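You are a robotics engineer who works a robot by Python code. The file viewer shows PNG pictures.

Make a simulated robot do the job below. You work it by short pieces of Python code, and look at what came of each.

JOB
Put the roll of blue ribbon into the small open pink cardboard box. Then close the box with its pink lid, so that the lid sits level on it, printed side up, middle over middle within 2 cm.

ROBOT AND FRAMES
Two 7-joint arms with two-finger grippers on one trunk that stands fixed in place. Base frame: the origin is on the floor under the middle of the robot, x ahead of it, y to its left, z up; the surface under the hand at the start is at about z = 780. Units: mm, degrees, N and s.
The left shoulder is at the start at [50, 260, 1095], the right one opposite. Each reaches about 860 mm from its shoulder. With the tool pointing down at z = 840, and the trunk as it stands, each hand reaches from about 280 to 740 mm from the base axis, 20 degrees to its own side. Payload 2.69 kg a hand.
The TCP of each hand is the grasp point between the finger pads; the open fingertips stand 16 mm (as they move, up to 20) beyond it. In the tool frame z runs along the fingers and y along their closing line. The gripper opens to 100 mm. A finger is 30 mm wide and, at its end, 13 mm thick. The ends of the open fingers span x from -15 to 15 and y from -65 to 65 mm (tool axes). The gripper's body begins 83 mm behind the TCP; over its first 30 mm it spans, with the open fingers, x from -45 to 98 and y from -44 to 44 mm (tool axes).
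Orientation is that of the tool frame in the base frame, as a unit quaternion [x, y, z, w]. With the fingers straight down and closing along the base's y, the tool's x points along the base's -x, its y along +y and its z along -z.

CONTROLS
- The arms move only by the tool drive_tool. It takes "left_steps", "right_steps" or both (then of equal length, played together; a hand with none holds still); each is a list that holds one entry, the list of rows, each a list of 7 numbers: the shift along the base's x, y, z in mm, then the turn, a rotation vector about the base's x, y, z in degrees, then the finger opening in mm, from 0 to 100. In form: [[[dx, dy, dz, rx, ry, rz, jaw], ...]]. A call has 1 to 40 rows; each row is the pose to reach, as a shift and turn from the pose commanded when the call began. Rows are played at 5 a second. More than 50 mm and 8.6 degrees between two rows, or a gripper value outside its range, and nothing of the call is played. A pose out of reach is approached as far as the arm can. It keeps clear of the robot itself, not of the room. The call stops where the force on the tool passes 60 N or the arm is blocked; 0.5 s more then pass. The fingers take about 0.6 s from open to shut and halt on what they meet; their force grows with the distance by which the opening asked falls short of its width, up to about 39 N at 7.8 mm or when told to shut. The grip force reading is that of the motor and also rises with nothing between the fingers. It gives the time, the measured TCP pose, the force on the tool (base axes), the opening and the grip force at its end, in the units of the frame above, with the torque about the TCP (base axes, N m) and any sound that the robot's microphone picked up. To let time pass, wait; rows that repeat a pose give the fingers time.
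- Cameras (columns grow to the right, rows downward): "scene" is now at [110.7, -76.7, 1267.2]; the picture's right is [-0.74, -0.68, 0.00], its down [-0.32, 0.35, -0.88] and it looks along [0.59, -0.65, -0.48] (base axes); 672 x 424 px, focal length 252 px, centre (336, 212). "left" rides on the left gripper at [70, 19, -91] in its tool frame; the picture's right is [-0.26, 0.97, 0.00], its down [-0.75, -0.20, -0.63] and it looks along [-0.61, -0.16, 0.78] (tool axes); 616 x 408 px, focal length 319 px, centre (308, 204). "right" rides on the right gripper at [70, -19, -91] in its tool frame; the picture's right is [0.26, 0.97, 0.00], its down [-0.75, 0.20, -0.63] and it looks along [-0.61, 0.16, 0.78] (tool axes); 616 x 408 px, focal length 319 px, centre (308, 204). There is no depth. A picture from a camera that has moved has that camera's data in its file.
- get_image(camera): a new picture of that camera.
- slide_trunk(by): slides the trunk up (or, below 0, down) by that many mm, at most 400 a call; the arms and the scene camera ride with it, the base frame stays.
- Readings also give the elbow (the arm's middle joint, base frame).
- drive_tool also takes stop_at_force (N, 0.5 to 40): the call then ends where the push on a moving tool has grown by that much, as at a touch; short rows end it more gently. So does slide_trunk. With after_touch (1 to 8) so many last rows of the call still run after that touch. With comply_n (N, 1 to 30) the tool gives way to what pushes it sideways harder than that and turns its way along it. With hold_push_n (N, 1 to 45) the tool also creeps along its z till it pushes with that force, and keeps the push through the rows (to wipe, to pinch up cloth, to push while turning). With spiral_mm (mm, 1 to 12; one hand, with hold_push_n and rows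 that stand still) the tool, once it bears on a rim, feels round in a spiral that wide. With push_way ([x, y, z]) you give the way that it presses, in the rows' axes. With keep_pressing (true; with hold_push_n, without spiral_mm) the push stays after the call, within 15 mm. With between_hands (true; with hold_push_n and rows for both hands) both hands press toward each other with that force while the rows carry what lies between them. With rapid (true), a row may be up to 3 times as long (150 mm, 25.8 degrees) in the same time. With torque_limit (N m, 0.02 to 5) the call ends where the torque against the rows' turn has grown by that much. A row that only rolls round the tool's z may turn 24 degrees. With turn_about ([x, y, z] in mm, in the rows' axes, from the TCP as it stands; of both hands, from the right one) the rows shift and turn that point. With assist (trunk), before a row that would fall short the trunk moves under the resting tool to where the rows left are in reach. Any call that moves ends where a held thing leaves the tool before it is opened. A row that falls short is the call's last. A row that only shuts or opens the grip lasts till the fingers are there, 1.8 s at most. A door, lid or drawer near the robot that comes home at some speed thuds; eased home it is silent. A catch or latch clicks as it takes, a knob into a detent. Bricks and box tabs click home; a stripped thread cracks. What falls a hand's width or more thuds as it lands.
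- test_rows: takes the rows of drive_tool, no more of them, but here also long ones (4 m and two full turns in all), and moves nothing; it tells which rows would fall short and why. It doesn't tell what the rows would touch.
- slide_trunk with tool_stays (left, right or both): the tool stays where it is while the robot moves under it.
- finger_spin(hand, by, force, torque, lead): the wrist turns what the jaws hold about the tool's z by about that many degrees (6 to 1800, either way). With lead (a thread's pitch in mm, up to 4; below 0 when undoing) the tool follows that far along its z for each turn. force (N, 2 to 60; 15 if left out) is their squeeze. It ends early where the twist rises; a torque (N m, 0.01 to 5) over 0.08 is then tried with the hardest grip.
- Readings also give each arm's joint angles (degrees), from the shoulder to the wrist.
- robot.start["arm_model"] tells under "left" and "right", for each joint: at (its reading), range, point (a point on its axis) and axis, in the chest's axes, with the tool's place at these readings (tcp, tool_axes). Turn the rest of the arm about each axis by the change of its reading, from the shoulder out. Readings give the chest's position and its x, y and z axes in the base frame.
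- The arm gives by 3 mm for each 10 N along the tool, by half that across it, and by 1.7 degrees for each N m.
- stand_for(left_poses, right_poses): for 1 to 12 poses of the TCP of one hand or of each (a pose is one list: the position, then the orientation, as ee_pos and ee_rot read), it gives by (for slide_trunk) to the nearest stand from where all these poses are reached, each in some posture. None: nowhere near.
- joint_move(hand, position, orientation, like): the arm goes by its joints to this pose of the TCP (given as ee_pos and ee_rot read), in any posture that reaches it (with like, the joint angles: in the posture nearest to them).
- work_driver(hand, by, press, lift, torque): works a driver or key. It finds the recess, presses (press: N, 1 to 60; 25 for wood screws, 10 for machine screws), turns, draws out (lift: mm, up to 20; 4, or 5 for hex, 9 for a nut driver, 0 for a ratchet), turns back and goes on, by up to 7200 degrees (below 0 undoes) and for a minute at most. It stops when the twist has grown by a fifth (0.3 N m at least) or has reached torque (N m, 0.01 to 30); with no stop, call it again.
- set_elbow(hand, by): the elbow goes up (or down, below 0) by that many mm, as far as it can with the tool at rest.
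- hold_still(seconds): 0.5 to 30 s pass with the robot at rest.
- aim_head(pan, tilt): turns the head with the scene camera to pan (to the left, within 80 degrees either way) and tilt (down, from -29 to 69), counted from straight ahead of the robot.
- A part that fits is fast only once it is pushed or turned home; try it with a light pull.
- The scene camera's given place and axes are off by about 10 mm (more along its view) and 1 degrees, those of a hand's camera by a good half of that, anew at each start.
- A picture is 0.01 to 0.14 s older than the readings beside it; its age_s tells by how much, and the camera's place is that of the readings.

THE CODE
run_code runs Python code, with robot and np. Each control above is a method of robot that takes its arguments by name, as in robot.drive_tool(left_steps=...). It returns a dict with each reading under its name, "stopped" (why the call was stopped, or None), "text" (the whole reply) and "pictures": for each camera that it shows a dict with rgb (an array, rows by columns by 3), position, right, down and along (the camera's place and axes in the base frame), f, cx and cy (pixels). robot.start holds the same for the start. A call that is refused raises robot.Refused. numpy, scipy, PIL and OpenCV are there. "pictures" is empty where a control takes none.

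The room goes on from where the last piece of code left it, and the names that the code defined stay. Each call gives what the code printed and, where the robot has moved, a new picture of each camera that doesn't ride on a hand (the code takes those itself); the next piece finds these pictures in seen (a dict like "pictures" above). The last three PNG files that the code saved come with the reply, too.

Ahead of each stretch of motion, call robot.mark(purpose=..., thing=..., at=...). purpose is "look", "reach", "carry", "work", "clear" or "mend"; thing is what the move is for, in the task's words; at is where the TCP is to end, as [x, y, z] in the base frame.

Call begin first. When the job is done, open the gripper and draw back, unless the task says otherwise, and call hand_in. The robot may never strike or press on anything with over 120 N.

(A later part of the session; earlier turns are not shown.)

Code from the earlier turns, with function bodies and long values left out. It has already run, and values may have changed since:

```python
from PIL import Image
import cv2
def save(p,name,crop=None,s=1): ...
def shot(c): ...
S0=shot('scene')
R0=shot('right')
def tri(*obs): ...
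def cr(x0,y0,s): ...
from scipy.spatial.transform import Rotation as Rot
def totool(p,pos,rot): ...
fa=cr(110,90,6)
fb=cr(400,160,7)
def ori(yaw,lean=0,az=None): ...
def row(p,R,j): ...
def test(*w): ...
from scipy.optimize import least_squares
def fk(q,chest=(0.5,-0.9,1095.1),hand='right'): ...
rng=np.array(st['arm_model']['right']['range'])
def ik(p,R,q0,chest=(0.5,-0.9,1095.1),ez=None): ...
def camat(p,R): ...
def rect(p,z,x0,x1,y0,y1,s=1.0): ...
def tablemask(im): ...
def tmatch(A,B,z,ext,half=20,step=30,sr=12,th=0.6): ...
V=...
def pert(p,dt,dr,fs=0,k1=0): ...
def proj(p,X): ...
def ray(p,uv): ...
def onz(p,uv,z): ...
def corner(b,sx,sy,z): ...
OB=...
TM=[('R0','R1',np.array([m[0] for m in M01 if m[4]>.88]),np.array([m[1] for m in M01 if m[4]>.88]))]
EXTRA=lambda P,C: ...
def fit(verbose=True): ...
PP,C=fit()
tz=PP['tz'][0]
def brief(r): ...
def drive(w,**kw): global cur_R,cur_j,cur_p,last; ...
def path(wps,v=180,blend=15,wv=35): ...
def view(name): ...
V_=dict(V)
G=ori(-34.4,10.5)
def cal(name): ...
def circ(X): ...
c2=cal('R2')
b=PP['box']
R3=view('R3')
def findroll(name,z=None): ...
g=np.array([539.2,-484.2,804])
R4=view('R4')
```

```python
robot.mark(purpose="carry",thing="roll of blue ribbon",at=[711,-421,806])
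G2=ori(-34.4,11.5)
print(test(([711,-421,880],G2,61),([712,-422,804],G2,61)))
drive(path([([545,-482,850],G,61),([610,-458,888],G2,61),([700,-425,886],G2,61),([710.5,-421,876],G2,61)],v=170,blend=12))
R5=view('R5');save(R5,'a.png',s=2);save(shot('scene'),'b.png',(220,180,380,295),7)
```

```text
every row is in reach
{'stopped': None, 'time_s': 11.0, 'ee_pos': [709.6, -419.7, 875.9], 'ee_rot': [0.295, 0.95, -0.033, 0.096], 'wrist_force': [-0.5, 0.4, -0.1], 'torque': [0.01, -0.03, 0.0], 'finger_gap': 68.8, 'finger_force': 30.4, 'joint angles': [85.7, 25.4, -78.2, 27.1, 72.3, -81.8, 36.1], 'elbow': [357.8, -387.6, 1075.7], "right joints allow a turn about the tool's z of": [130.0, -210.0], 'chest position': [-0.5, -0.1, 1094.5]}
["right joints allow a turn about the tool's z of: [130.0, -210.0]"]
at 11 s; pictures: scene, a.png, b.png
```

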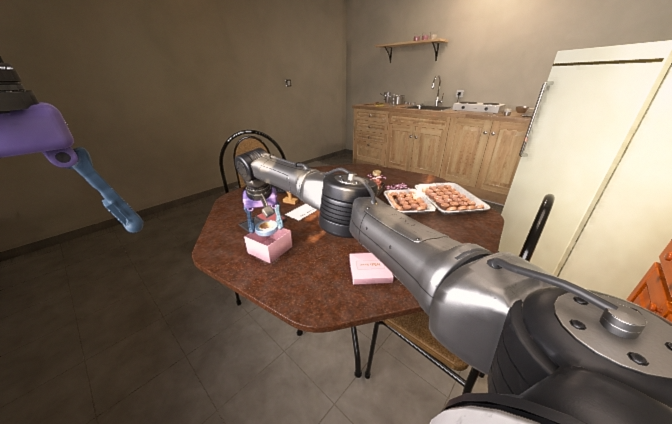

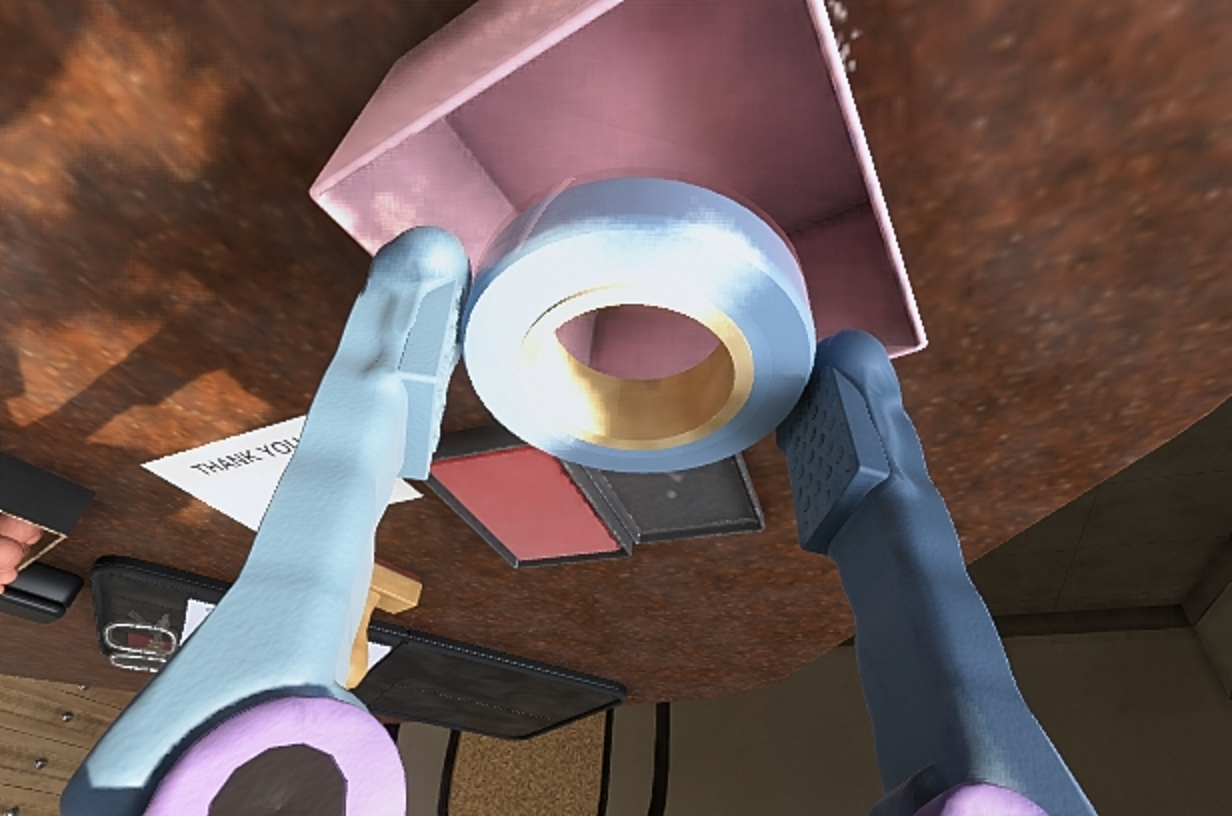

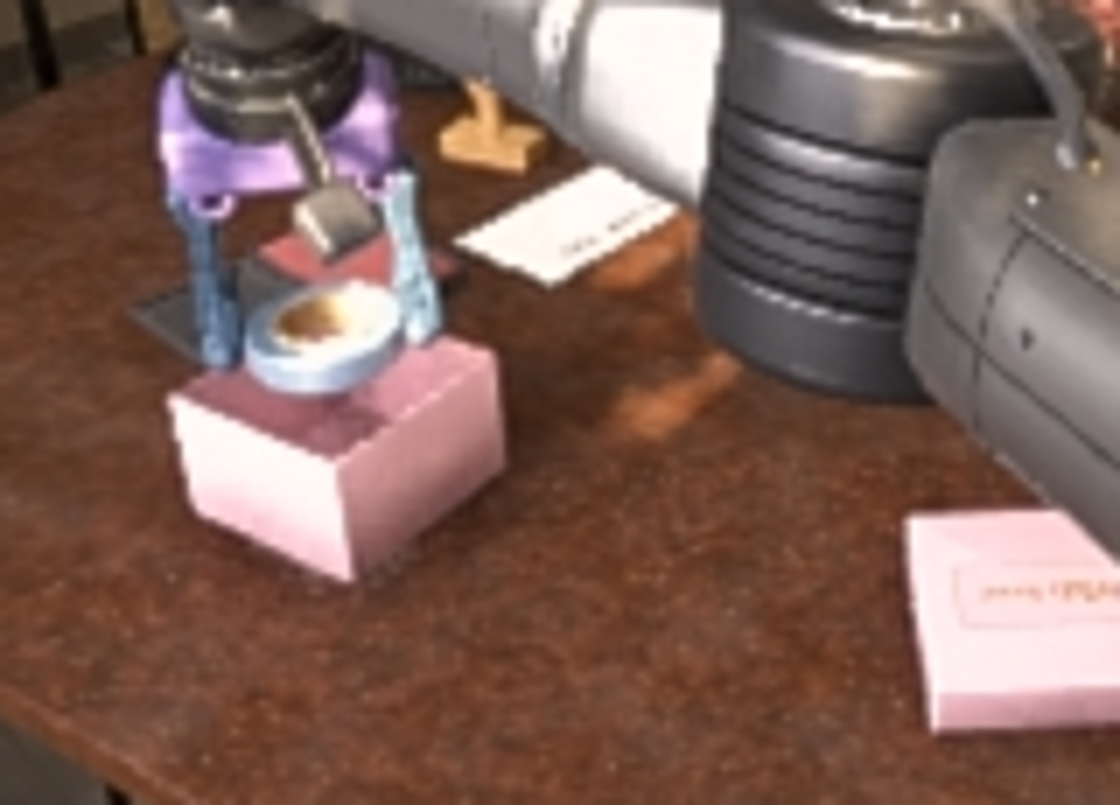

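```python
h=lambda u,v:(u/2,v/2)
for k in('R3','R4','R5'): V[k]=V_[k]
OB+=[('R5','box',-1,-1,1,h(308,191)),('R5','box',1,1,1,h(928,348)),('R5','box',-1,-1,0,h(397,60)),
('R3','box',-1,1,1,h(1166,621)),('R3','box',-1,-1,1,h(783,669)),('R3','box',1,-1,1,h(866,747)),('R3','box',1,1,1,h(1157,729)),('R3','box',-1,1,0,h(1068,432)),('R3','box',-1,-1,0,h(764,506)),
('R4','box',-1,-1,1,h(793,778)),('R4','box',-1,1,0,h(1109,518)),('R4','box',-1,-1,0,h(775,581)),
('R3','lid',1,-1,1,h(218,163)),('R3','lid',1,-1,0,h(261,111)),('R4','lid',1,-1,1,h(137,260)),('R4','lid',1,-1,0,h(196,194))]
for a,b in(('R1','R3'),('R1','R4'),('R1','R5'),('R0','R3'),('R0','R5')):
    M=[m for m in tmatch(cal(a),cal(b),tz,(450,950,-750,-220),sr=6,th=0.85)]
    print(a,b,len(M),np.mean([m[3] for m in M],0))
    if M: TM.append((a,b,np.array([m[0] for m in M]),np.array([m[1] for m in M])))
PP,C=fit();tz=PP['tz'][0]
print(onz(C['R5'],[h(308,191),h(320,195),h(928,348),h(918,344)],tz+PP['box'][5]))
print(circ(onz(C['R4'],np.array([(464,345),(648,472),(500,418),(780,423),(812,370)])/2,tz+16)))
```

```text
R1 R3 22 [0.49 1.06]
R1 R4 20 [-1.14  1.34]
R1 R5 3 [ 0.41 -1.17]
R0 R3 22 [0.5 0.7]
R0 R5 7 [-0.42 -1.45]
rms 0.6541832549254065
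mt [-2.74  0.14 -1.87] +- [1.7  0.73 3.03]
mr [ 0.64 -0.63  0.43] +- [0.07 0.07 0.15]
intr [0.09 0.21] +- [0.21 0.15]
st [-2.97 -7.99  3.2 ] +- [5.39 6.17 5.72]
sr [ 0.23 -0.78 -0.17] +- [0.39 0.32 0.32]
sintr [-0.04  0.47] +- [0.82 1.92]
tz [781.75] +- [3.22]
box [ 712.98 -422.33   10.42  100.37   99.41   61.24] +- [1.62 0.84 0.17 0.45 0.29 0.21]
lid [ 415.57 -555.01   44.91  106.21  106.14   20.22] +- [1.6  0.5  0.21 0.41 0.43 0.22]
roll [ 586.12 -457.2    22.74   17.87] +- [1.7  0.62 0.18 1.04]
pad [ 10.2   49.19   0.68  41.43 -24.89] +- [0.35 1.33 4.45 1.11 3.94]
nR0 [ 0.09  0.07  0.06 -0.03  0.03 -0.01] +- [0.38 0.4  0.38 0.06 0.05 0.05]
nR1 [-0.21  0.13 -0.14  0.03 -0.04  0.03] +- [0.27 0.28 0.29 0.05 0.05 0.05]
nR3 [ 0.14 -0.57 -0.31 -0.05 -0.01 -0.04] +- [0.25 0.34 0.28 0.05 0.05 0.05]
nR4 [ 0.02 -0.08  0.13 -0.02 -0.11 -0.06] +- [0.26 0.31 0.29 0.05 0.06 0.05]
nR5 [-0.05  0.29  0.2   0.06  0.05  0.03] +- [0.33 0.45 0.32 0.07 0.08 0.06]
[[ 672.52 -480.27  842.99]
 [ 674.04 -478.5   842.99]
 [ 753.25 -364.47  842.99]
 [ 751.23 -366.64  842.99]]
(array([ 544.09, -486.26,   33.47]), array([ 0.14,  0.24, -0.25, -0.21,  0.09]))
at 11 s; pictures: none, as the robot has not moved
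```

```python
robot.mark(purpose="carry",thing="roll of blue ribbon",at=[711.5,-422,805])
drive(path([([711.5,-422,866],G2,61),([711.5,-422,805],G2,61)],v=60,blend=3),stop_at_force=4)
R6=view('R6');save(R6,'a.png',s=2);save(shot('scene'),'b.png',(220,180,380,295),7)
```

```text
time_s: 14.8
left_ee_pos: [442.1, -50.9, 1136.2]
left_ee_rot: [0.0, 1.0, 0.0, 0.0]
left_wrist_force: [0.9, 0.3, 0.2]
left_torque: [0.01, 0.0, 0.0]
left_finger_gap: 100.0
left_finger_force: 0.0
left_joint angles: [111.8, -1.2, -74.5, 69.2, 106.2, -110.9, 76.5]
left_elbow: [351.9, 233.6, 1221.6]
right_ee_pos: [711.5, -423.8, 808.4]
right_ee_rot: [0.295, 0.95, -0.032, 0.096]
right_wrist_force: [-0.2, 1.2, 0.7]
right_torque: [0.04, 0.02, 0.04]
right_finger_gap: 68.8
right_finger_force: 30.7
right_joint angles: [80.2, 20.9, -76.4, 17.9, 71.3, -74.5, 32.1]
right_elbow: [360.6, -360.0, 1043.6]
right joints allow a turn about the tool's z of: [140.0, -200.0]
trunk travel left (down, up): [-152.0, 170.0]
chest position: [-0.6, 0.0, 1094.5]
chest axes: [[1.0, 0.0, 0.0001], [0.0, 1.0, -0.0001], [-0.0001, 0.0001, 1.0]]
head pan, tilt: [-47.3, 28.6]
stopped in row 8 (right hand): the force on the tool changed by as much as was asked; the commanded pose now lies on the row's line, as far along as the tool got
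at 15 s; pictures: scene, a.png, b.png
```

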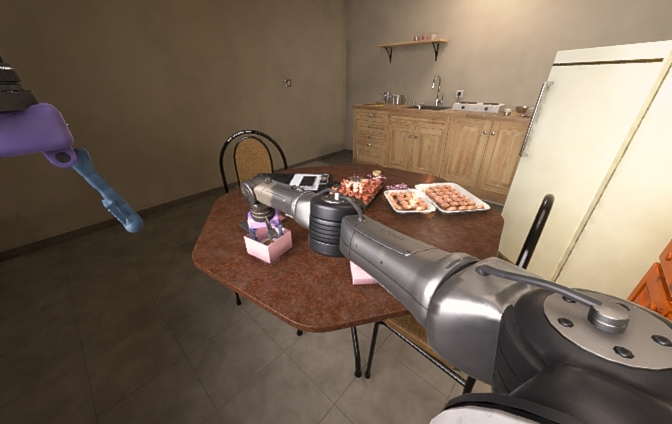

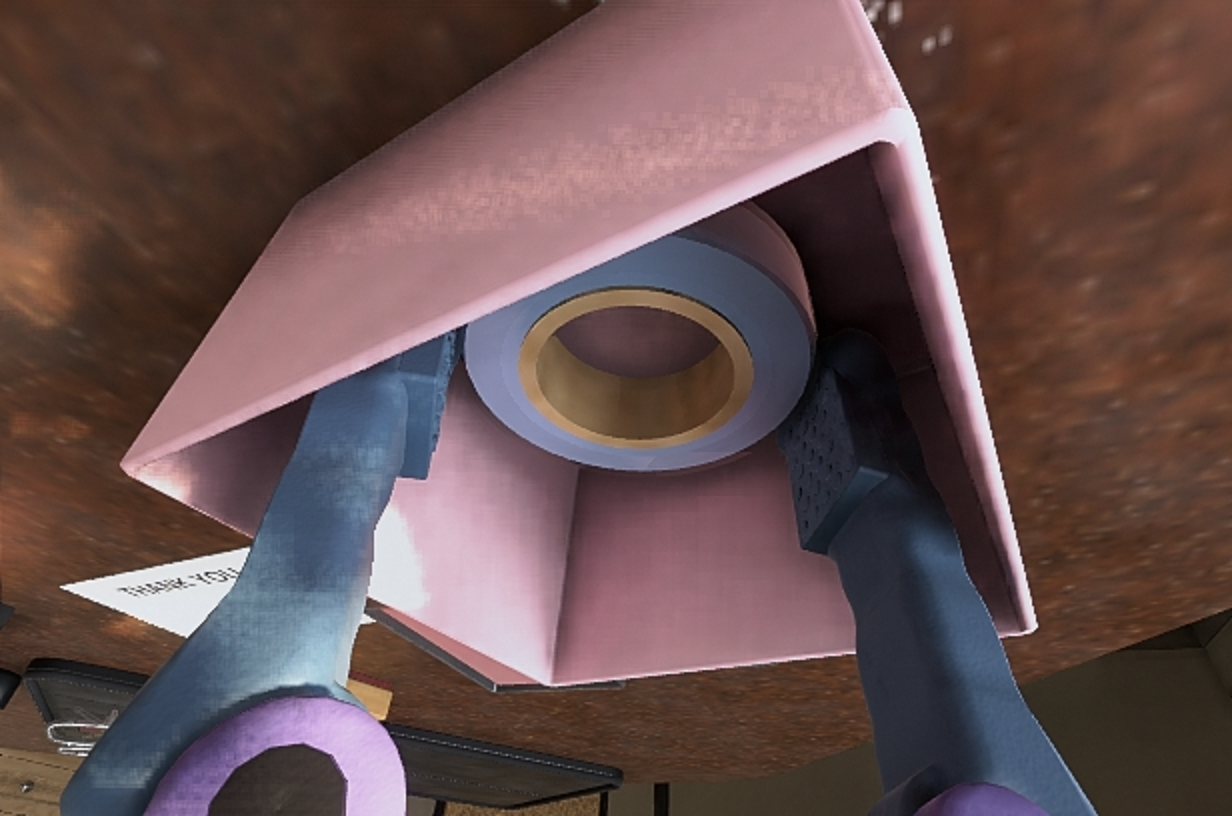

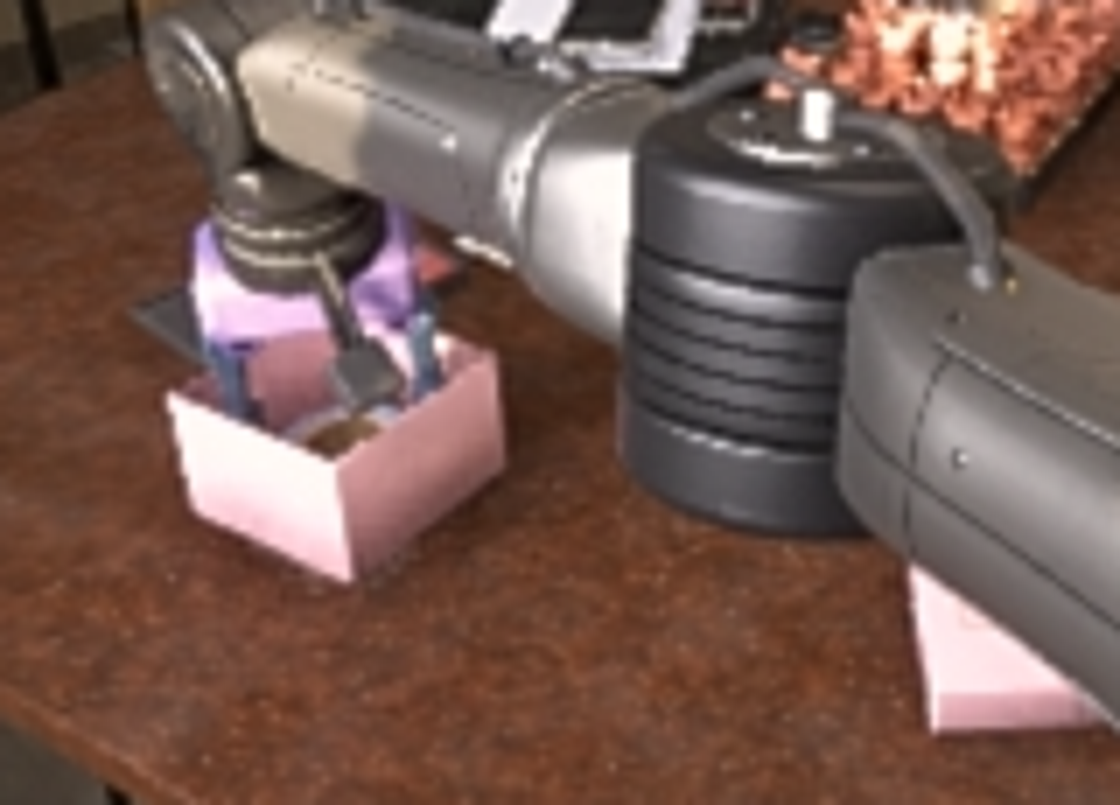

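```python
cur_p=np.array([711.5,-422,808.4])
robot.mark(purpose="clear",thing="roll of blue ribbon",at=[708,-420,880])
p=cur_p.copy()
cur_j=74
drive([(p,G2,74),(p,G2,74)]+path([([711,-421.5,866],G2,74),([706,-421,884],G2,74)],v=90,blend=5))
R7=view('R7');save(R7,'a.png',s=2);save(shot('scene'),'b.png',(220,180,380,295),7)
```

```text
{'stopped': None, 'time_s': 17.6, 'ee_pos': [706.1, -420.7, 883.8], 'ee_rot': [0.295, 0.95, -0.032, 0.097], 'wrist_force': [0.1, -0.2, 0.8], 'torque': [0.02, 0.02, 0.01], 'finger_gap': 74.4, 'finger_force': 0.0, 'joint angles': [85.1, 27.2, -75.0, 31.1, 69.6, -83.6, 37.6], 'elbow': [353.5, -394.3, 1071.9], "right joints allow a turn about the tool's z of": [130.0, -210.0], 'chest position': [-0.5, 0.0, 1094.5]}
["right joints allow a turn about the tool's z of: [130.0, -210.0]"]
at 18 s; pictures: scene, a.png, b.png
```

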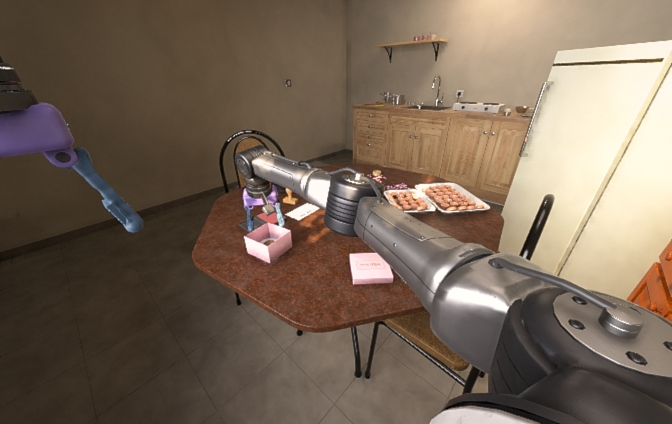

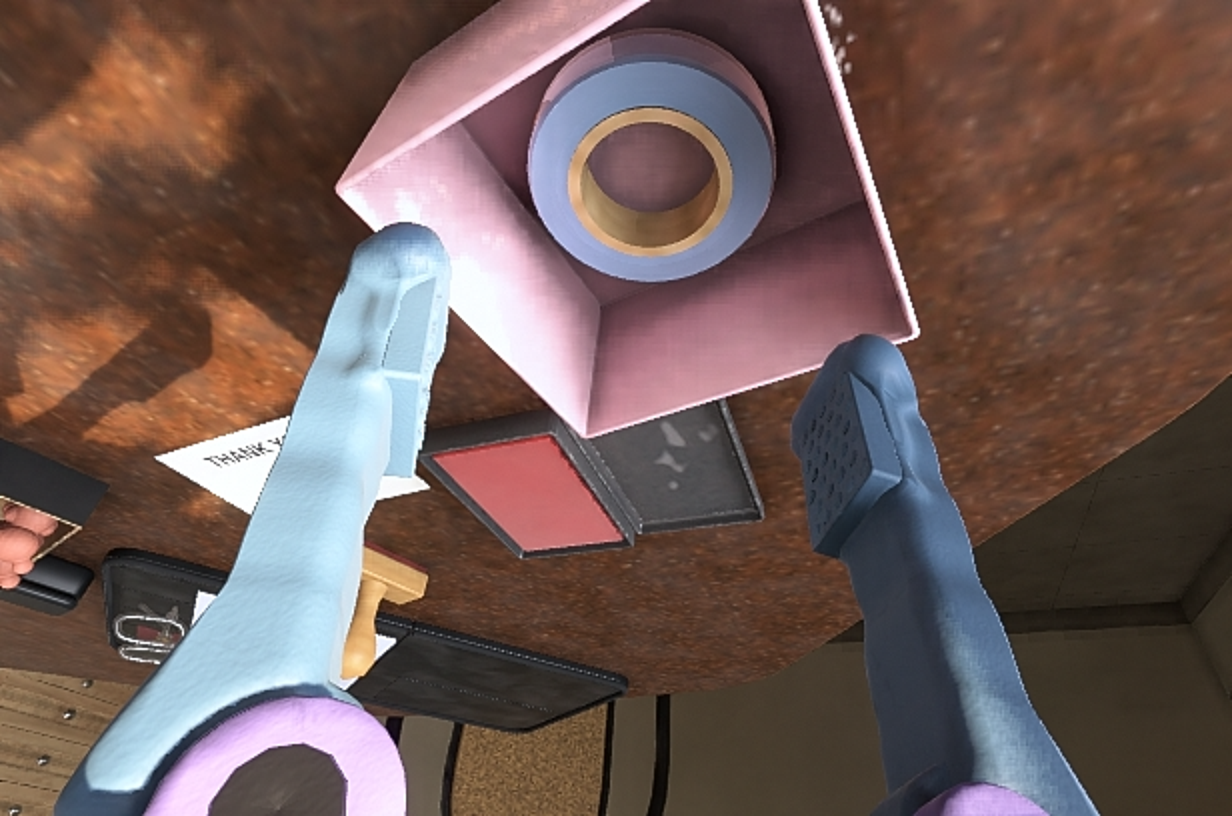

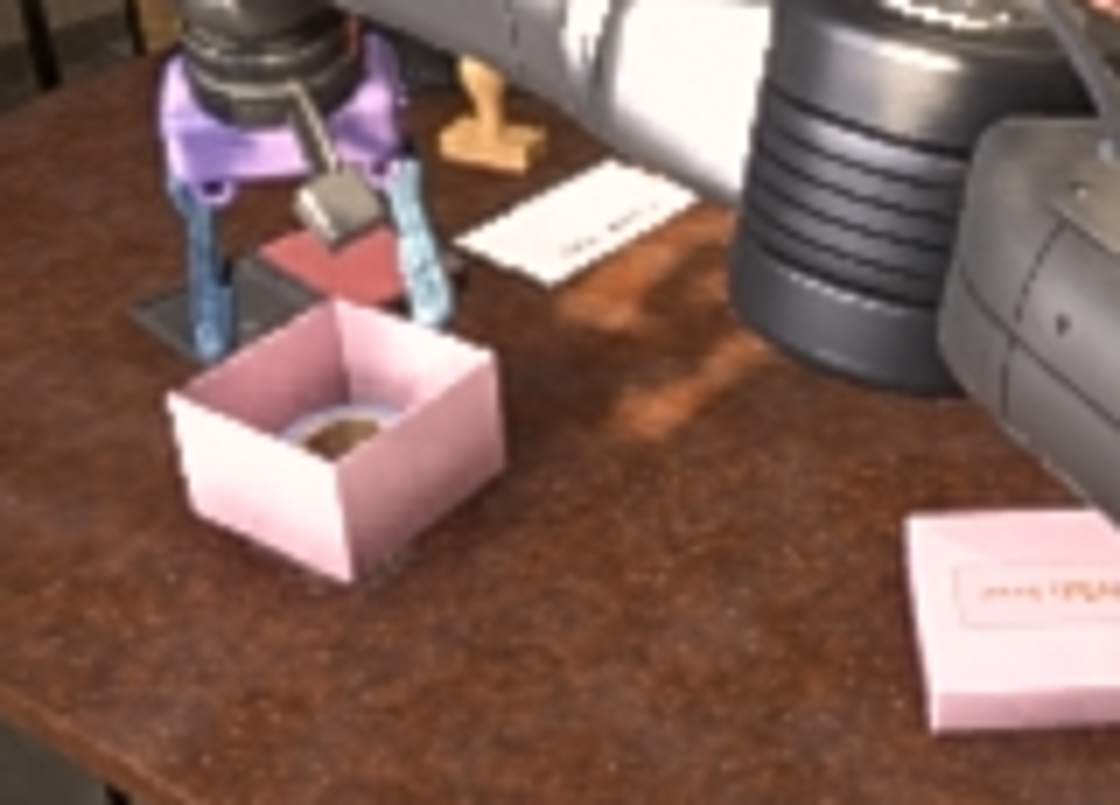

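```python
def fingersil(p,box,s=6):
    im=cv2.resize(p['rgb'][box[1]:box[3],box[0]:box[2]],None,fx=s,fy=s,interpolation=cv2.INTER_CUBIC)
    return im
a=fingersil(R0,(120,95,200,190));b=fingersil(R0,(415,165,500,260))
Image.fromarray(np.hstack([a,b])).save('a.png')
a=fingersil(R4,(175,100,255,195));b=fingersil(R4,(375,150,460,245))
Image.fromarray(np.hstack([a,b])).save('b.png')
T=C['T']
def slope(uv):
    o,d=ray(T,uv);return d[1]/d[2],d[0]/d[2]
print(T['position'])
for uv in [fa(469,250),fa(469,350),fa(467,450),fb(300,225),fb(240,315),fb(190,385)]: print(np.round(slope(uv),4).tolist())
```

```text
[ 66.92 -20.12 -93.01]
[-0.2862, -0.5941]
[-0.2851, -0.6608]
[-0.2851, -0.7332]
[0.6861, -0.6042]
[0.6859, -0.6717]
[0.6838, -0.728]
at 18 s; pictures: a.png, b.png
```

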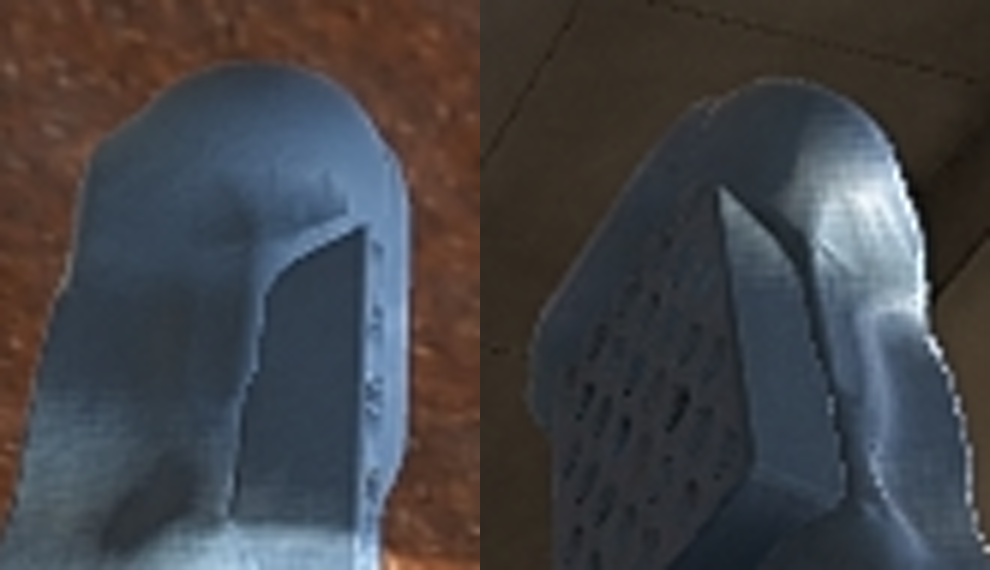

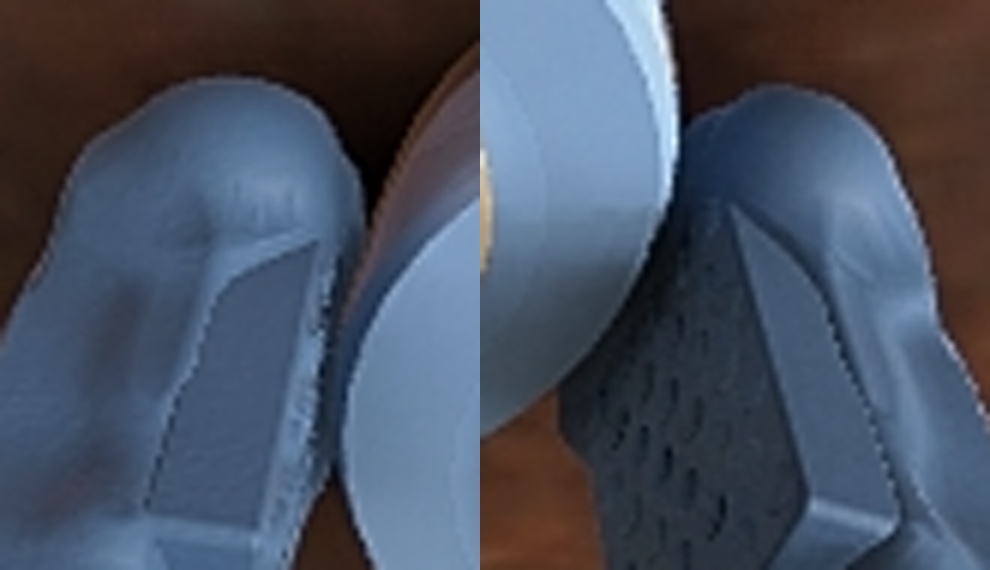

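```python
S7=shot('scene')
cs=C['S0']
print('edge1',[onz(cs,uv,tz).round().tolist() for uv in[(330,327),(400,312.5),(478,296)]],[onz(C['R0'],h(*uv),tz).round().tolist() for uv in[(694,0),(745,77),(795,150)]])
print('seat',[onz(cs,uv,460).round().tolist() for uv in[(378,322),(465,375),(485,335)]])
print('legs',[onz(cs,uv,0).round().tolist() for uv in[(367,377),(358,375)]])
print('back',[onz(cs,(548,196),z).round().tolist() for z in(800,870,950)],[onz(cs,(515,275),z).round().tolist() for z in(460,550)])
print('other chair top',[onz(cs,(252,130),z).round().tolist() for z in(850,900,950)])
save(S0,'a.png',(330,170,672,424),3.5)
save(R7,'b.png',(155,0,475,230),4)
save(R4,'c.png',(0,0,130,150),7)
```

```text
edge1 [[373.0, -345.0, 782.0], [277.0, -483.0, 782.0], [158.0, -657.0, 782.0]] [[305.0, -447.0, 782.0], [337.0, -401.0, 782.0], [372.0, -350.0, 782.0]]
seat [[428.0, -652.0, 460.0], [124.0, -672.0, 460.0], [118.0, -860.0, 460.0]]
legs [[476.0, -683.0, 0.0], [514.0, -661.0, 0.0]]
back [[107.0, -1443.0, 800.0], [107.0, -1240.0, 870.0], [108.0, -1010.0, 950.0]] [[106.0, -1280.0, 460.0], [106.0, -1147.0, 550.0]]
other chair top [[2296.0, -1323.0, 850.0], [2036.0, -1176.0, 900.0], [1775.0, -1029.0, 950.0]]
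at 18 s; pictures: a.png, b.png, c.png
```

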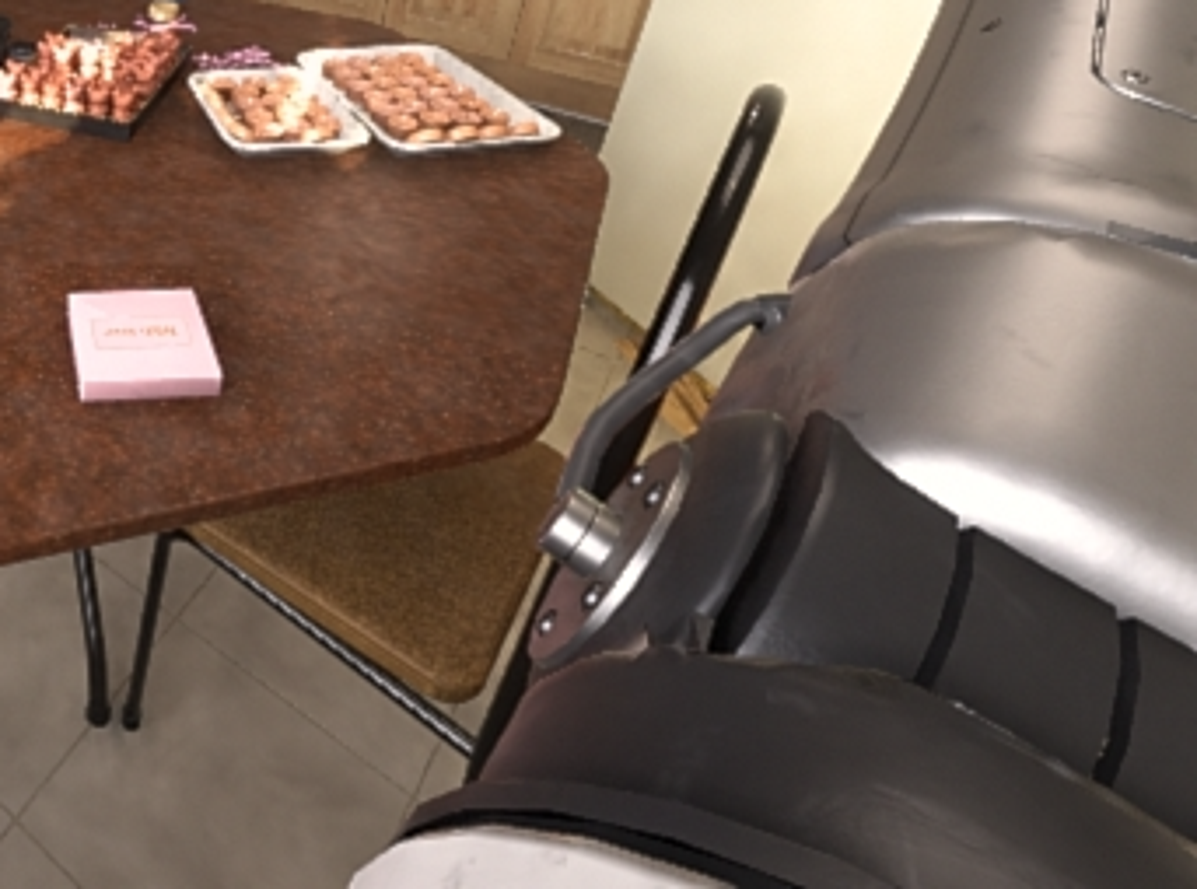

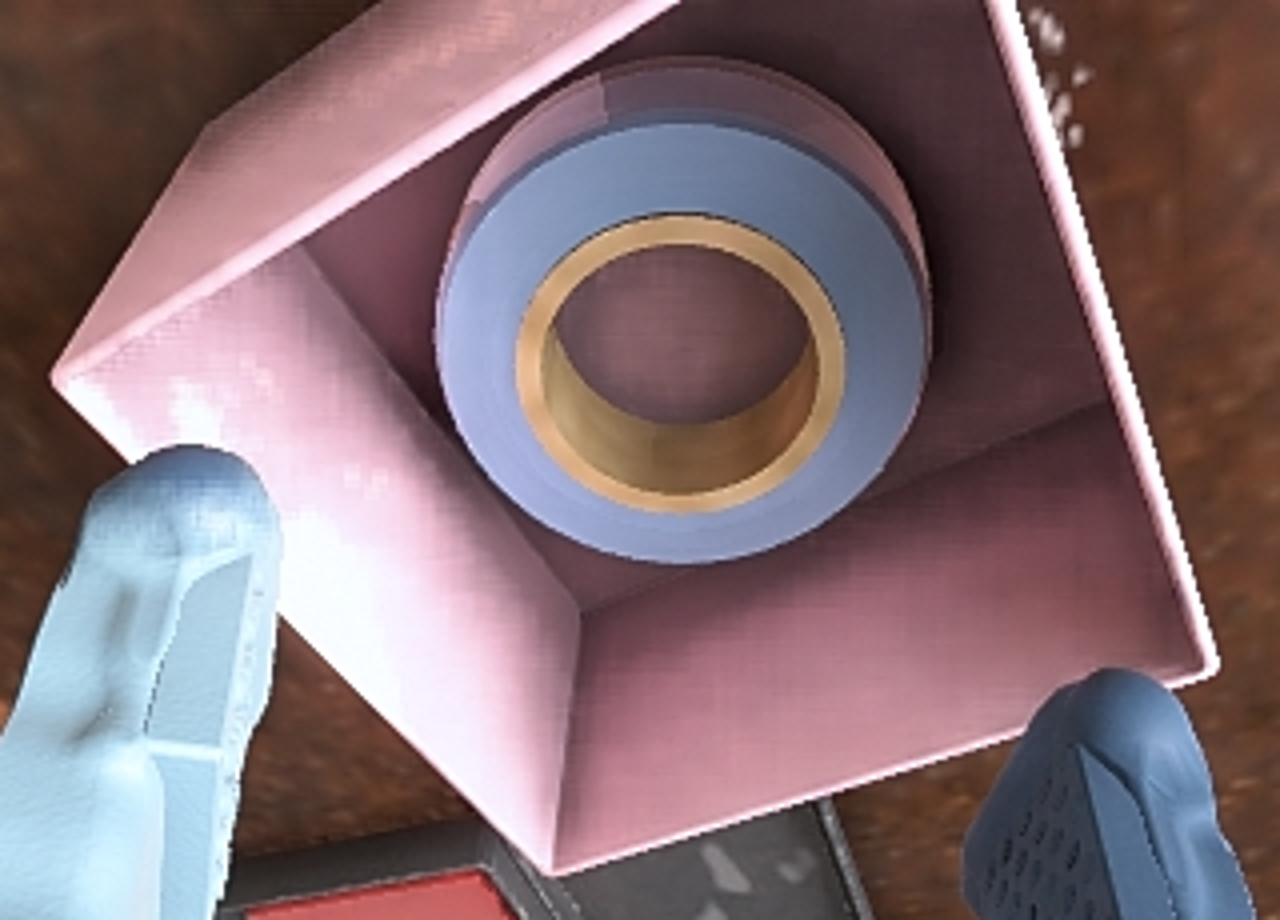

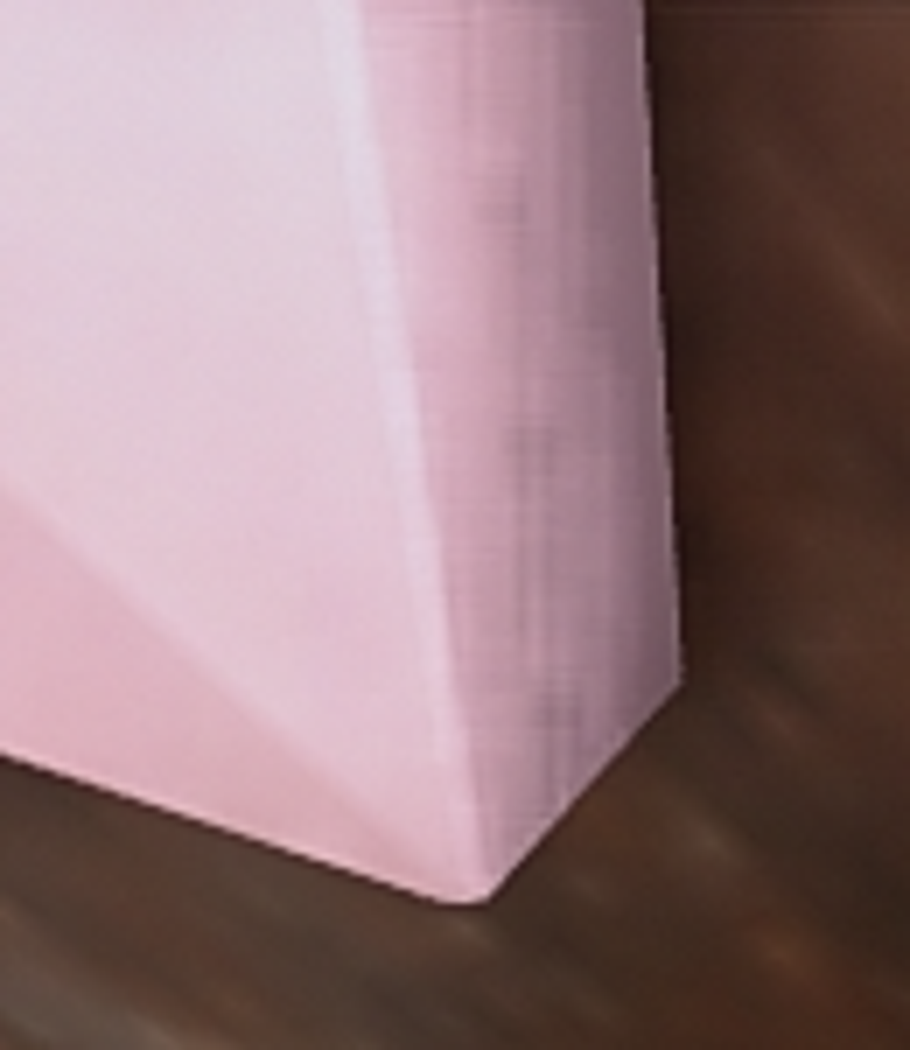

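```python
r7=cr(155,0,4)
for k in('R6','R7'): V[k]=V_[k]
OB+=[('R7','box',-1,-1,1,r7(49,377)),('R7','box',1,1,1,r7(1223,673)),('R7','box',1,-1,1,r7(553,880)),('R7','box',-1,-1,0,r7(206,124)),
('R6','box',-1,-1,1,h(118,465)),('R6','box',1,1,1,h(1038,633)),('R6','box',1,-1,1,h(552,688)),('R6','box',-1,-1,0,h(297,201)),('R6','box',-1,1,1,h(913,105))]
PP,C=fit();tz=PP['tz'][0]
for z in(tz+18,tz+20,tz+22):
    print(z-tz,circ(onz(C['R7'],[r7(515,370),r7(846,368),r7(680,213),r7(680,515)],z))[0])
print(circ(onz(C['R3'],[h(540.5,270),h(745,268),h(642,184),h(642,352)],tz+18))[0])
b=PP['box']
def inbox(X):
    c,s=np.cos(np.radians(b[2])),np.sin(np.radians(b[2]));d=np.array(X)-[b[0],b[1],tz]
    return np.stack([c*d[...,0]+s*d[...,1],-s*d[...,0]+c*d[...,1],d[...,2]],-1)
print('floor corner',inbox(onz(C['R7'],[r7(582,612),r7(304,243),r7(1100,405)],tz+2)))
print('rim in/out',inbox(onz(C['R6'],[h(860,152),h(700,220),h(300,398),h(848,130),h(690,202)],tz+b[5])))
print('hole bottom',np.linalg.norm(onz(C['R3'],[h(642,293)],tz)[0,:2]-circ(onz(C['R3'],[h(540.5,270),h(745,268),h(642,184),h(642,352)],tz+18))[0][:2]))
```

```text
rms 0.6840785469734209
mt [-1.88 -0.38 -1.85] +- [1.59 0.66 2.96]
mr [ 0.61 -0.63  0.29] +- [0.06 0.06 0.13]
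intr [0.12 0.18] +- [0.17 0.14]
st [-3.57 -8.07  3.72] +- [5.43 6.21 5.79]
sr [ 0.25 -0.71 -0.12] +- [0.39 0.33 0.32]
sintr [-0.09  0.59] +- [0.82 1.95]
tz [781.43] +- [3.12]
box [ 711.93 -421.6    10.42  100.15   99.24   61.49] +- [1.5  0.68 0.14 0.31 0.23 0.19]
lid [ 414.93 -555.01   45.03  106.25  106.14   20.25] +- [1.48 0.49 0.19 0.39 0.41 0.22]
roll [ 585.35 -456.73   22.75   17.88] +- [1.59 0.54 0.17 1.03]
pad [ 10.34  49.86   1.97  42.01 -23.94] +- [0.33 1.24 4.26 1.03 3.8 ]
nR0 [ 0.09  0.05  0.06 -0.03  0.03 -0.02] +- [0.38 0.4  0.38 0.06 0.05 0.05]
nR1 [-0.2   0.3  -0.07  0.04 -0.03  0.01] +- [0.26 0.29 0.26 0.05 0.05 0.04]
nR3 [ 0.21 -0.46 -0.31 -0.04 -0.01 -0.05] +- [0.24 0.33 0.25 0.05 0.05 0.05]
nR4 [ 0.09  0.01  0.11 -0.01 -0.11 -0.07] +- [0.25 0.3  0.26 0.05 0.06 0.05]
nR5 [-0.12  0.54  0.16  0.11  0.03  0.03] +- [0.28 0.42 0.28 0.07 0.07 0.06]
nR6 [ 0.16 -0.48 -0.3  -0.03  0.02  0.07] +- [0.26 0.39 0.27 0.07 0.07 0.08]
nR7 [-0.23  0.01  0.28 -0.02 -0.01  0.  ] +- [0.31 0.33 0.33 0.07 0.07 0.07]
18.0 [ 717.98 -425.24   23.38]
20.0 [ 716.82 -424.79   23.09]
22.0 [ 715.66 -424.34   22.8 ]
[ 543.19 -485.71   22.81]
floor corner [[ 47.53 -48.49   2.  ]
 [-31.32 -47.27   2.  ]
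 [ 48.39  45.09   2.  ]]
rim in/out [[-48.42  45.83  61.49]
 [-48.6   33.76  61.49]
 [-48.39 -14.59  61.49]
 [-50.38  45.53  61.49]
 [-50.39  33.76  61.49]]
hole bottom 18.92413329857231
at 18 s; pictures: none, as the robot has not moved
```

```python
def side(az,pitch=0,camright=True):
    a,p=np.radians([az,pitch]);z=np.array([np.cos(a)*np.cos(p),np.sin(a)*np.cos(p),-np.sin(p)])
    x=np.array([np.sin(a),-np.cos(a),0])*(1 if camright else -1)
    return Rot.from_matrix(np.stack([x,np.cross(z,x),z],1))
GP=ori(-45,5)
for camright in(True,False):
    H=side(0,0,camright);HB=side(-34.6,0,camright)
    W=[([472,-612,850],GP,60),([472,-612,804],GP,60),([377,-517,804],GP,60),([380,-520,860],GP,60),([215,-469,850],H,60),([215,-469,791],H,60),([250,-469,791],H,60),([250,-469,880],H,10),([630,-365,880],HB,10),([630,-365,853],HB,10)]
    print(camright,test(*W))
    q=np.array(last['right_joint angles'])
    pw=path(W,v=250,wv=60)
    for i,(p,R,j) in enumerate(pw):
        q,e,el=ik(p,R,q)
        if i%3==0 or i==len(pw)-1: print(p.round(),q.round(),round(e,1),el.round())
```

```text
True right hand would fall short: row 5, 6, 7, 8, 9 (row 5: joint 4 at its end (1 is at the shoulder); short by 110.0 mm and 91.0 degrees; another posture of the arm reaches the last pose; with assist the robot looks for a place from which the rows are in reach)
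[ 693. -431.  882.] [ 84.  32. -75.  38.  70. -85.  40.] 0.0 [ 340. -418. 1069.]
[ 591. -515.  867.] [ 77.  56. -73.  65.  75. -87.  48.] 0.0 [ 248. -523. 1057.]
[ 478. -607.  847.] [ 71.  76. -73.  77.  82. -84.  46.] 0.0 [ 146. -576. 1068.]
[ 401. -541.  804.] [ 63.  87. -77. 102.  81. -74.  61.] 0.0 [  83. -590. 1084.]
[ 364. -515.  859.] [ 66.  96. -74. 121.  72. -80.  64.] 0.0 [  40. -591. 1106.]
[ 323. -502.  857.] [ 58. 105. -83. 143.  32. -73.  64.] 0.0 [  -4. -585. 1132.]
[ 282. -490.  854.] [ -66.  144.  -32.  144.  -20. -104.  132.] 22.8 [ 296. -463. 1186.]
[ 241. -477.  852.] [ -65.  116.  -39.  138.  -64. -115.   82.] 0.0 [ 178. -563. 1137.]
[ 219. -469.  800.] [ -64.   96.  -36.  119.  -90. -101.   64.] 0.0 [  77. -590. 1090.]
[ 271. -463.  879.] [ -54.  117.  -46.  134.  -77. -110.   67.] 0.0 [ 169. -562. 1164.]
[ 415. -424.  880.] [-65. 117.   0. 134. -41. -98.  53.] 0.0 [ 196. -554. 1142.]
[ 560. -384.  880.] [-66. 147.  16. 117.   3. -91.  63.] 19.6 [ 314. -436. 1191.]
[ 630. -365.  853.] [-66. 147.  22. 107.  11. -75.  56.] 60.5 [ 315. -434. 1192.]
False right hand would fall short: row 5, 6, 7, 8, 9, 10 (row 5: joint 2, 5 at its end (1 is at the shoulder); short by 44.0 mm and 24.0 degrees; another posture of the arm reaches the last pose; with assist the robot looks for a place from which the rows are in reach)
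[ 693. -431.  882.] [ 84.  32. -75.  38.  70. -85.  40.] 0.0 [ 340. -418. 1069.]
[ 591. -515.  867.] [ 77.  56. -73.  65.  75. -87.  48.] 0.0 [ 248. -523. 1057.]
[ 479. -607.  847.] [ 71.  76. -73.  77.  82. -84.  46.] 0.0 [ 146. -576. 1068.]
[ 402. -542.  804.] [ 63.  87. -77. 102.  81. -74.  61.] 0.0 [  83. -590. 1083.]
[ 356. -513.  859.] [ 67. 104. -79. 120.  86. -63.  68.] 0.0 [  -5. -586. 1122.]
[ 295. -494.  855.] [  76.  130. -107.  133.   89.  -16.   59.] 0.0 [-142. -527. 1137.]
[ 233. -475.  851.] [  71.  131. -138.  130.   66.   45.   75.] 0.0 [-147. -520. 1149.]
[ 248. -469.  804.] [  56.   98. -143.  120.   86.   85.   64.] 0.0 [  15. -590. 1100.]
[ 319. -450.  880.] [  58.  106. -125.  136.  101.   69.   52.] 0.0 [ -20. -582. 1126.]
[ 463. -411.  880.] [  68.   76. -114.  129.  140.   84.   30.] 0.0 [ 135. -578. 1051.]
[ 607. -371.  880.] [  71.   49. -103.  102.  161.   91.   24.] 0.0 [ 267. -498. 1015.]
[ 630. -365.  853.] [  69.   43. -103.   93.  162.   90.   26.] 0.0 [ 285. -473.  999.]
at 18 s; pictures: scene
```

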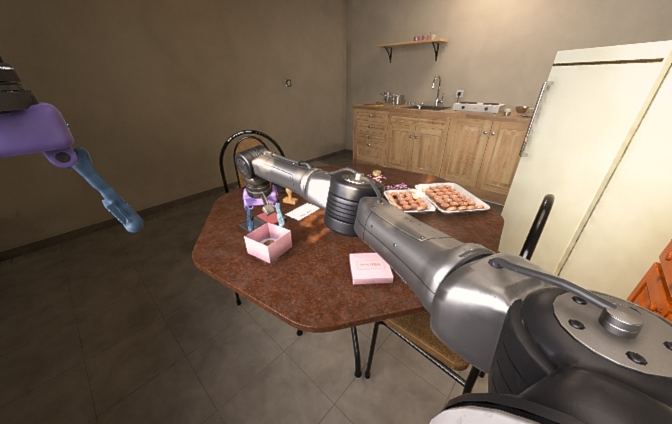

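```python
SH=np.array([50.5,-260.9,1095.1])
def elbow_at(p,R,sw,sh=SH):
    w=np.array(p)-R.apply([0,0,205]);d=w-sh;L=np.linalg.norm(d);u=d/L
    a=(330.6**2-320.7**2+L*L)/(2*L);rr=np.sqrt(max(330.6**2-a*a,0))
    e1=np.array([0,-1,0.])-u*(-u[1]);e1/=np.linalg.norm(e1);e2=np.cross(u,e1)
    return sh+a*u+rr*(np.cos(np.radians(sw))*e1+np.sin(np.radians(sw))*e2)
def sols(p,R,sw,n=14):
    el=elbow_at(p,R,sw);out=[];g=np.random.default_rng(0)
    def f(q):
        a,b,pts=fk(q);return np.r_[a-p,3*np.degrees((b*R.inv()).as_rotvec()),0.3*(pts[3]-el)]
    for i in range(n):
        s=least_squares(f,g.uniform(rng[:,0]*.8+5,rng[:,1]*.8),bounds=(rng[:,0],rng[:,1]),max_nfev=30)
        if s.cost<2 and all(abs(s.x-o).max()>5 for o in out): out.append(s.x)
    return el,out
for name,p,R in[('pinch',[250,-469,791],side(0)),('box',[630,-365,853],side(-34.6))]:
    for sw in(0,30,60,90):
        el,o=sols(np.array(p,float),R,sw);print(name,sw,el.round(),[x.round().tolist() for x in o])
```

```text
pinch 0 [  50. -591. 1087.] [[-1.0, 92.0, -90.0, 118.0, 90.0, 91.0, -116.0], [-1.0, 92.0, -90.0, 118.0, -90.0, -91.0, 64.0]]
pinch 30 [ -84. -562. 1069.] []
pinch 60 [-183. -481. 1016.] []
pinch 90 [-221. -370.  941.] [[-64.0, 18.0, 30.0, 118.0, 1.0, 30.0, -57.0]]
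box 0 [ 267. -476.  968.] [[60.0, 44.0, -90.0, 93.0, 155.0, 88.0, -160.0], [60.0, 44.0, -90.0, 93.0, -25.0, -88.0, 20.0]]
box 30 [ 210. -447.  873.] [[33.0, 37.0, -51.0, 93.0, -43.0, -75.0, 1.0]]
box 60 [ 167. -365.  804.] [[18.0, 20.0, -23.0, 93.0, -57.0, -59.0, -14.0], [18.0, 20.0, -23.0, 93.0, 123.0, 59.0, 166.0]]
box 90 [ 149. -255.  780.] [[14.0, -1.0, -1.0, 93.0, -69.0, -39.0, -27.0], [14.0, -1.0, -1.0, 93.0, 111.0, 39.0, 153.0]]
at 18 s; pictures: none, as the robot has not moved
```

```python
def u(a): return np.array([np.cos(np.radians(a)),np.sin(np.radians(a)),0])
EN=u(145.4);EP=np.array([305,-447,0.])
def pullplan(c0,a0,turn=-22,dist=40,back=68.0):
    for L in np.arange(60,250,0.5):
        n=12;c=np.array([c0[0],c0[1],0.]);out=[]
        for i in range(n):
            am_=a0+turn*max(0,(i+0.5-1)/(n-1));c=c+u(am_)*L/n;a=a0+turn*i/(n-1)
            out.append((c.copy(),a))
        if (EP-c)@EN<=dist: break
    return [(c-u(a)*back+[0,0,803.5],ori(a-180,0),60) for c,a in out],out[-1]
pl,(cE,aE)=pullplan(PP['lid'][:2],135);print(cE,aE,pl[-1][0])
azp=aE+45-180
H=side(azp,0,False);HB=side(-34.6,0,False)
tcp=cE-u(azp)*78+[0,0,791];pre=tcp-u(azp)*40
qa=ik(pl[-1][0]+[0,0,50],pl[-1][1],np.array([63,80,-77,102,81,-74,40.]))[0]
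qb,e,el=ik(pre,H,np.array([-1,75,-90,125,90,95,64.]));print(qa,qb,e,el,tcp)
mid=[]
for s in np.linspace(0,1,11):
    a,b_,pts=fk(qa+(qb-qa)*s);print(a.round(),b_.as_matrix()[:,2],b_.as_matrix()[:,0],pts[3].round(),pts[5].round())
    mid.append((a,b_,60))
W=[([472,-612,850],ori(-45,0),60),([472,-612,804],ori(-45,0),60),pl[5],pl[-1]]+[(np.array([a[0],a[1],max(a[2],860)]),b_,j) for a,b_,j in mid]+[(pre,H,60),(tcp,H,60),(tcp+[10,0,30],H,10),([450,-390,880],HB,10),([630,-365,880],HB,10),([630,-365,853],HB,10)]
print(len(W),test(*W))
```

```text
[ 346.44 -456.89    0.  ] 113.0 [ 373.01 -519.49  803.5 ]
[ 66.57  91.43 -73.36 107.89  88.45 -83.37  83.63] [ -2.18  77.01 -88.34 129.59 103.11 107.36  39.55] 0.00012791536133284782 [  47.44 -577.99 1001.5 ] [ 274.12 -427.67  791.  ]
[ 373. -519.  853.] [-0.  0. -1.] [-0.39  0.92  0.  ] [  63. -591. 1096.] [ 373. -519. 1058.]
[ 399. -470.  809.] [ 0.16  0.15 -0.98] [-0.5   0.86  0.05] [  70. -591. 1090.] [ 367. -500. 1009.]
[ 414. -418.  777.] [ 0.3  0.3 -0.9] [-0.57  0.81  0.08] [  75. -590. 1082.] [ 352. -480.  962.]
[ 419. -372.  757.] [ 0.44  0.43 -0.79] [-0.61  0.79  0.09] [  79. -590. 1073.] [ 329. -461.  919.]
[ 417. -335.  749.] [ 0.57  0.52 -0.64] [-0.61  0.79  0.09] [  81. -588. 1063.] [ 300. -442.  880.]
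[ 409. -314.  750.] [ 0.7   0.53 -0.47] [-0.56  0.82  0.09] [  81. -587. 1052.] [ 265. -423.  847.]
[ 394. -308.  755.] [ 0.82  0.47 -0.32] [-0.46  0.88  0.09] [  79. -586. 1041.] [ 225. -404.  821.]
[ 372. -319.  763.] [ 0.93  0.33 -0.19] [-0.31  0.94  0.09] [  74. -584. 1030.] [ 182. -386.  802.]
[ 340. -344.  771.] [ 0.99  0.12 -0.1 ] [-0.11  0.99  0.09] [  68. -582. 1019.] [ 137. -369.  790.]
[ 295. -377.  779.] [ 0.99 -0.12 -0.04] [0.12 0.99 0.06] [  59. -580. 1010.] [  92. -352.  787.]
[ 237. -413.  791.] [ 0.93 -0.37  0.  ] [0.37 0.93 0.  ] [  47. -578. 1001.] [  47. -336.  791.]
21 every row is in reach
at 18 s; pictures: scene
```

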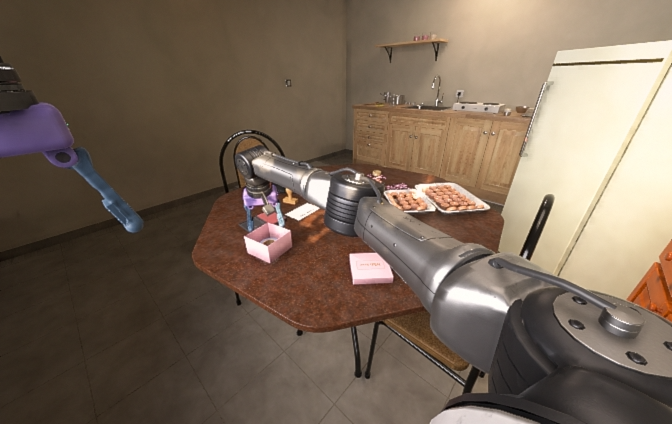

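```python
lc=np.array([*PP['lid'][:2],0]);GP=ori(-45,0)
p0=lc-u(135)*77
robot.mark(purpose="reach",thing="pink lid",at=(p0+[0,0,805.5]).round().tolist())
drive(path([([640,-470,886],ori(-37,9),68),(p0+[15,10,865],GP,60),(p0+[0,0,840],GP,60)],v=200,blend=15))
R8=view('R8');save(R8,'a.png',s=2)
c8=cal('R8');print([(proj(c8,corner(PP['lid'],sx,-1,tz+20.2))*2).round().tolist() for sx in(1,-1)])
```

```text
{'stopped': None, 'time_s': 20.1, 'ee_pos': [469.9, -609.8, 839.5], 'ee_rot': [0.381, 0.924, 0.001, 0.0], 'wrist_force': [0.4, 1.0, 0.0], 'torque': [0.01, 0.0, 0.01], 'finger_gap': 61.1, 'finger_force': 0.1, 'joint angles': [68.8, 74.5, -70.6, 72.2, 85.2, -87.2, 41.6], 'elbow': [150.1, -572.0, 1061.6], "right joints allow a turn about the tool's z of": [130.0, -210.0], 'chest position': [-0.5, -0.1, 1094.3]}
["right joints allow a turn about the tool's z of: [130.0, -210.0]"]
[[901.0, 247.0], [408.0, 114.0]]
at 20 s; pictures: scene, a.png
```

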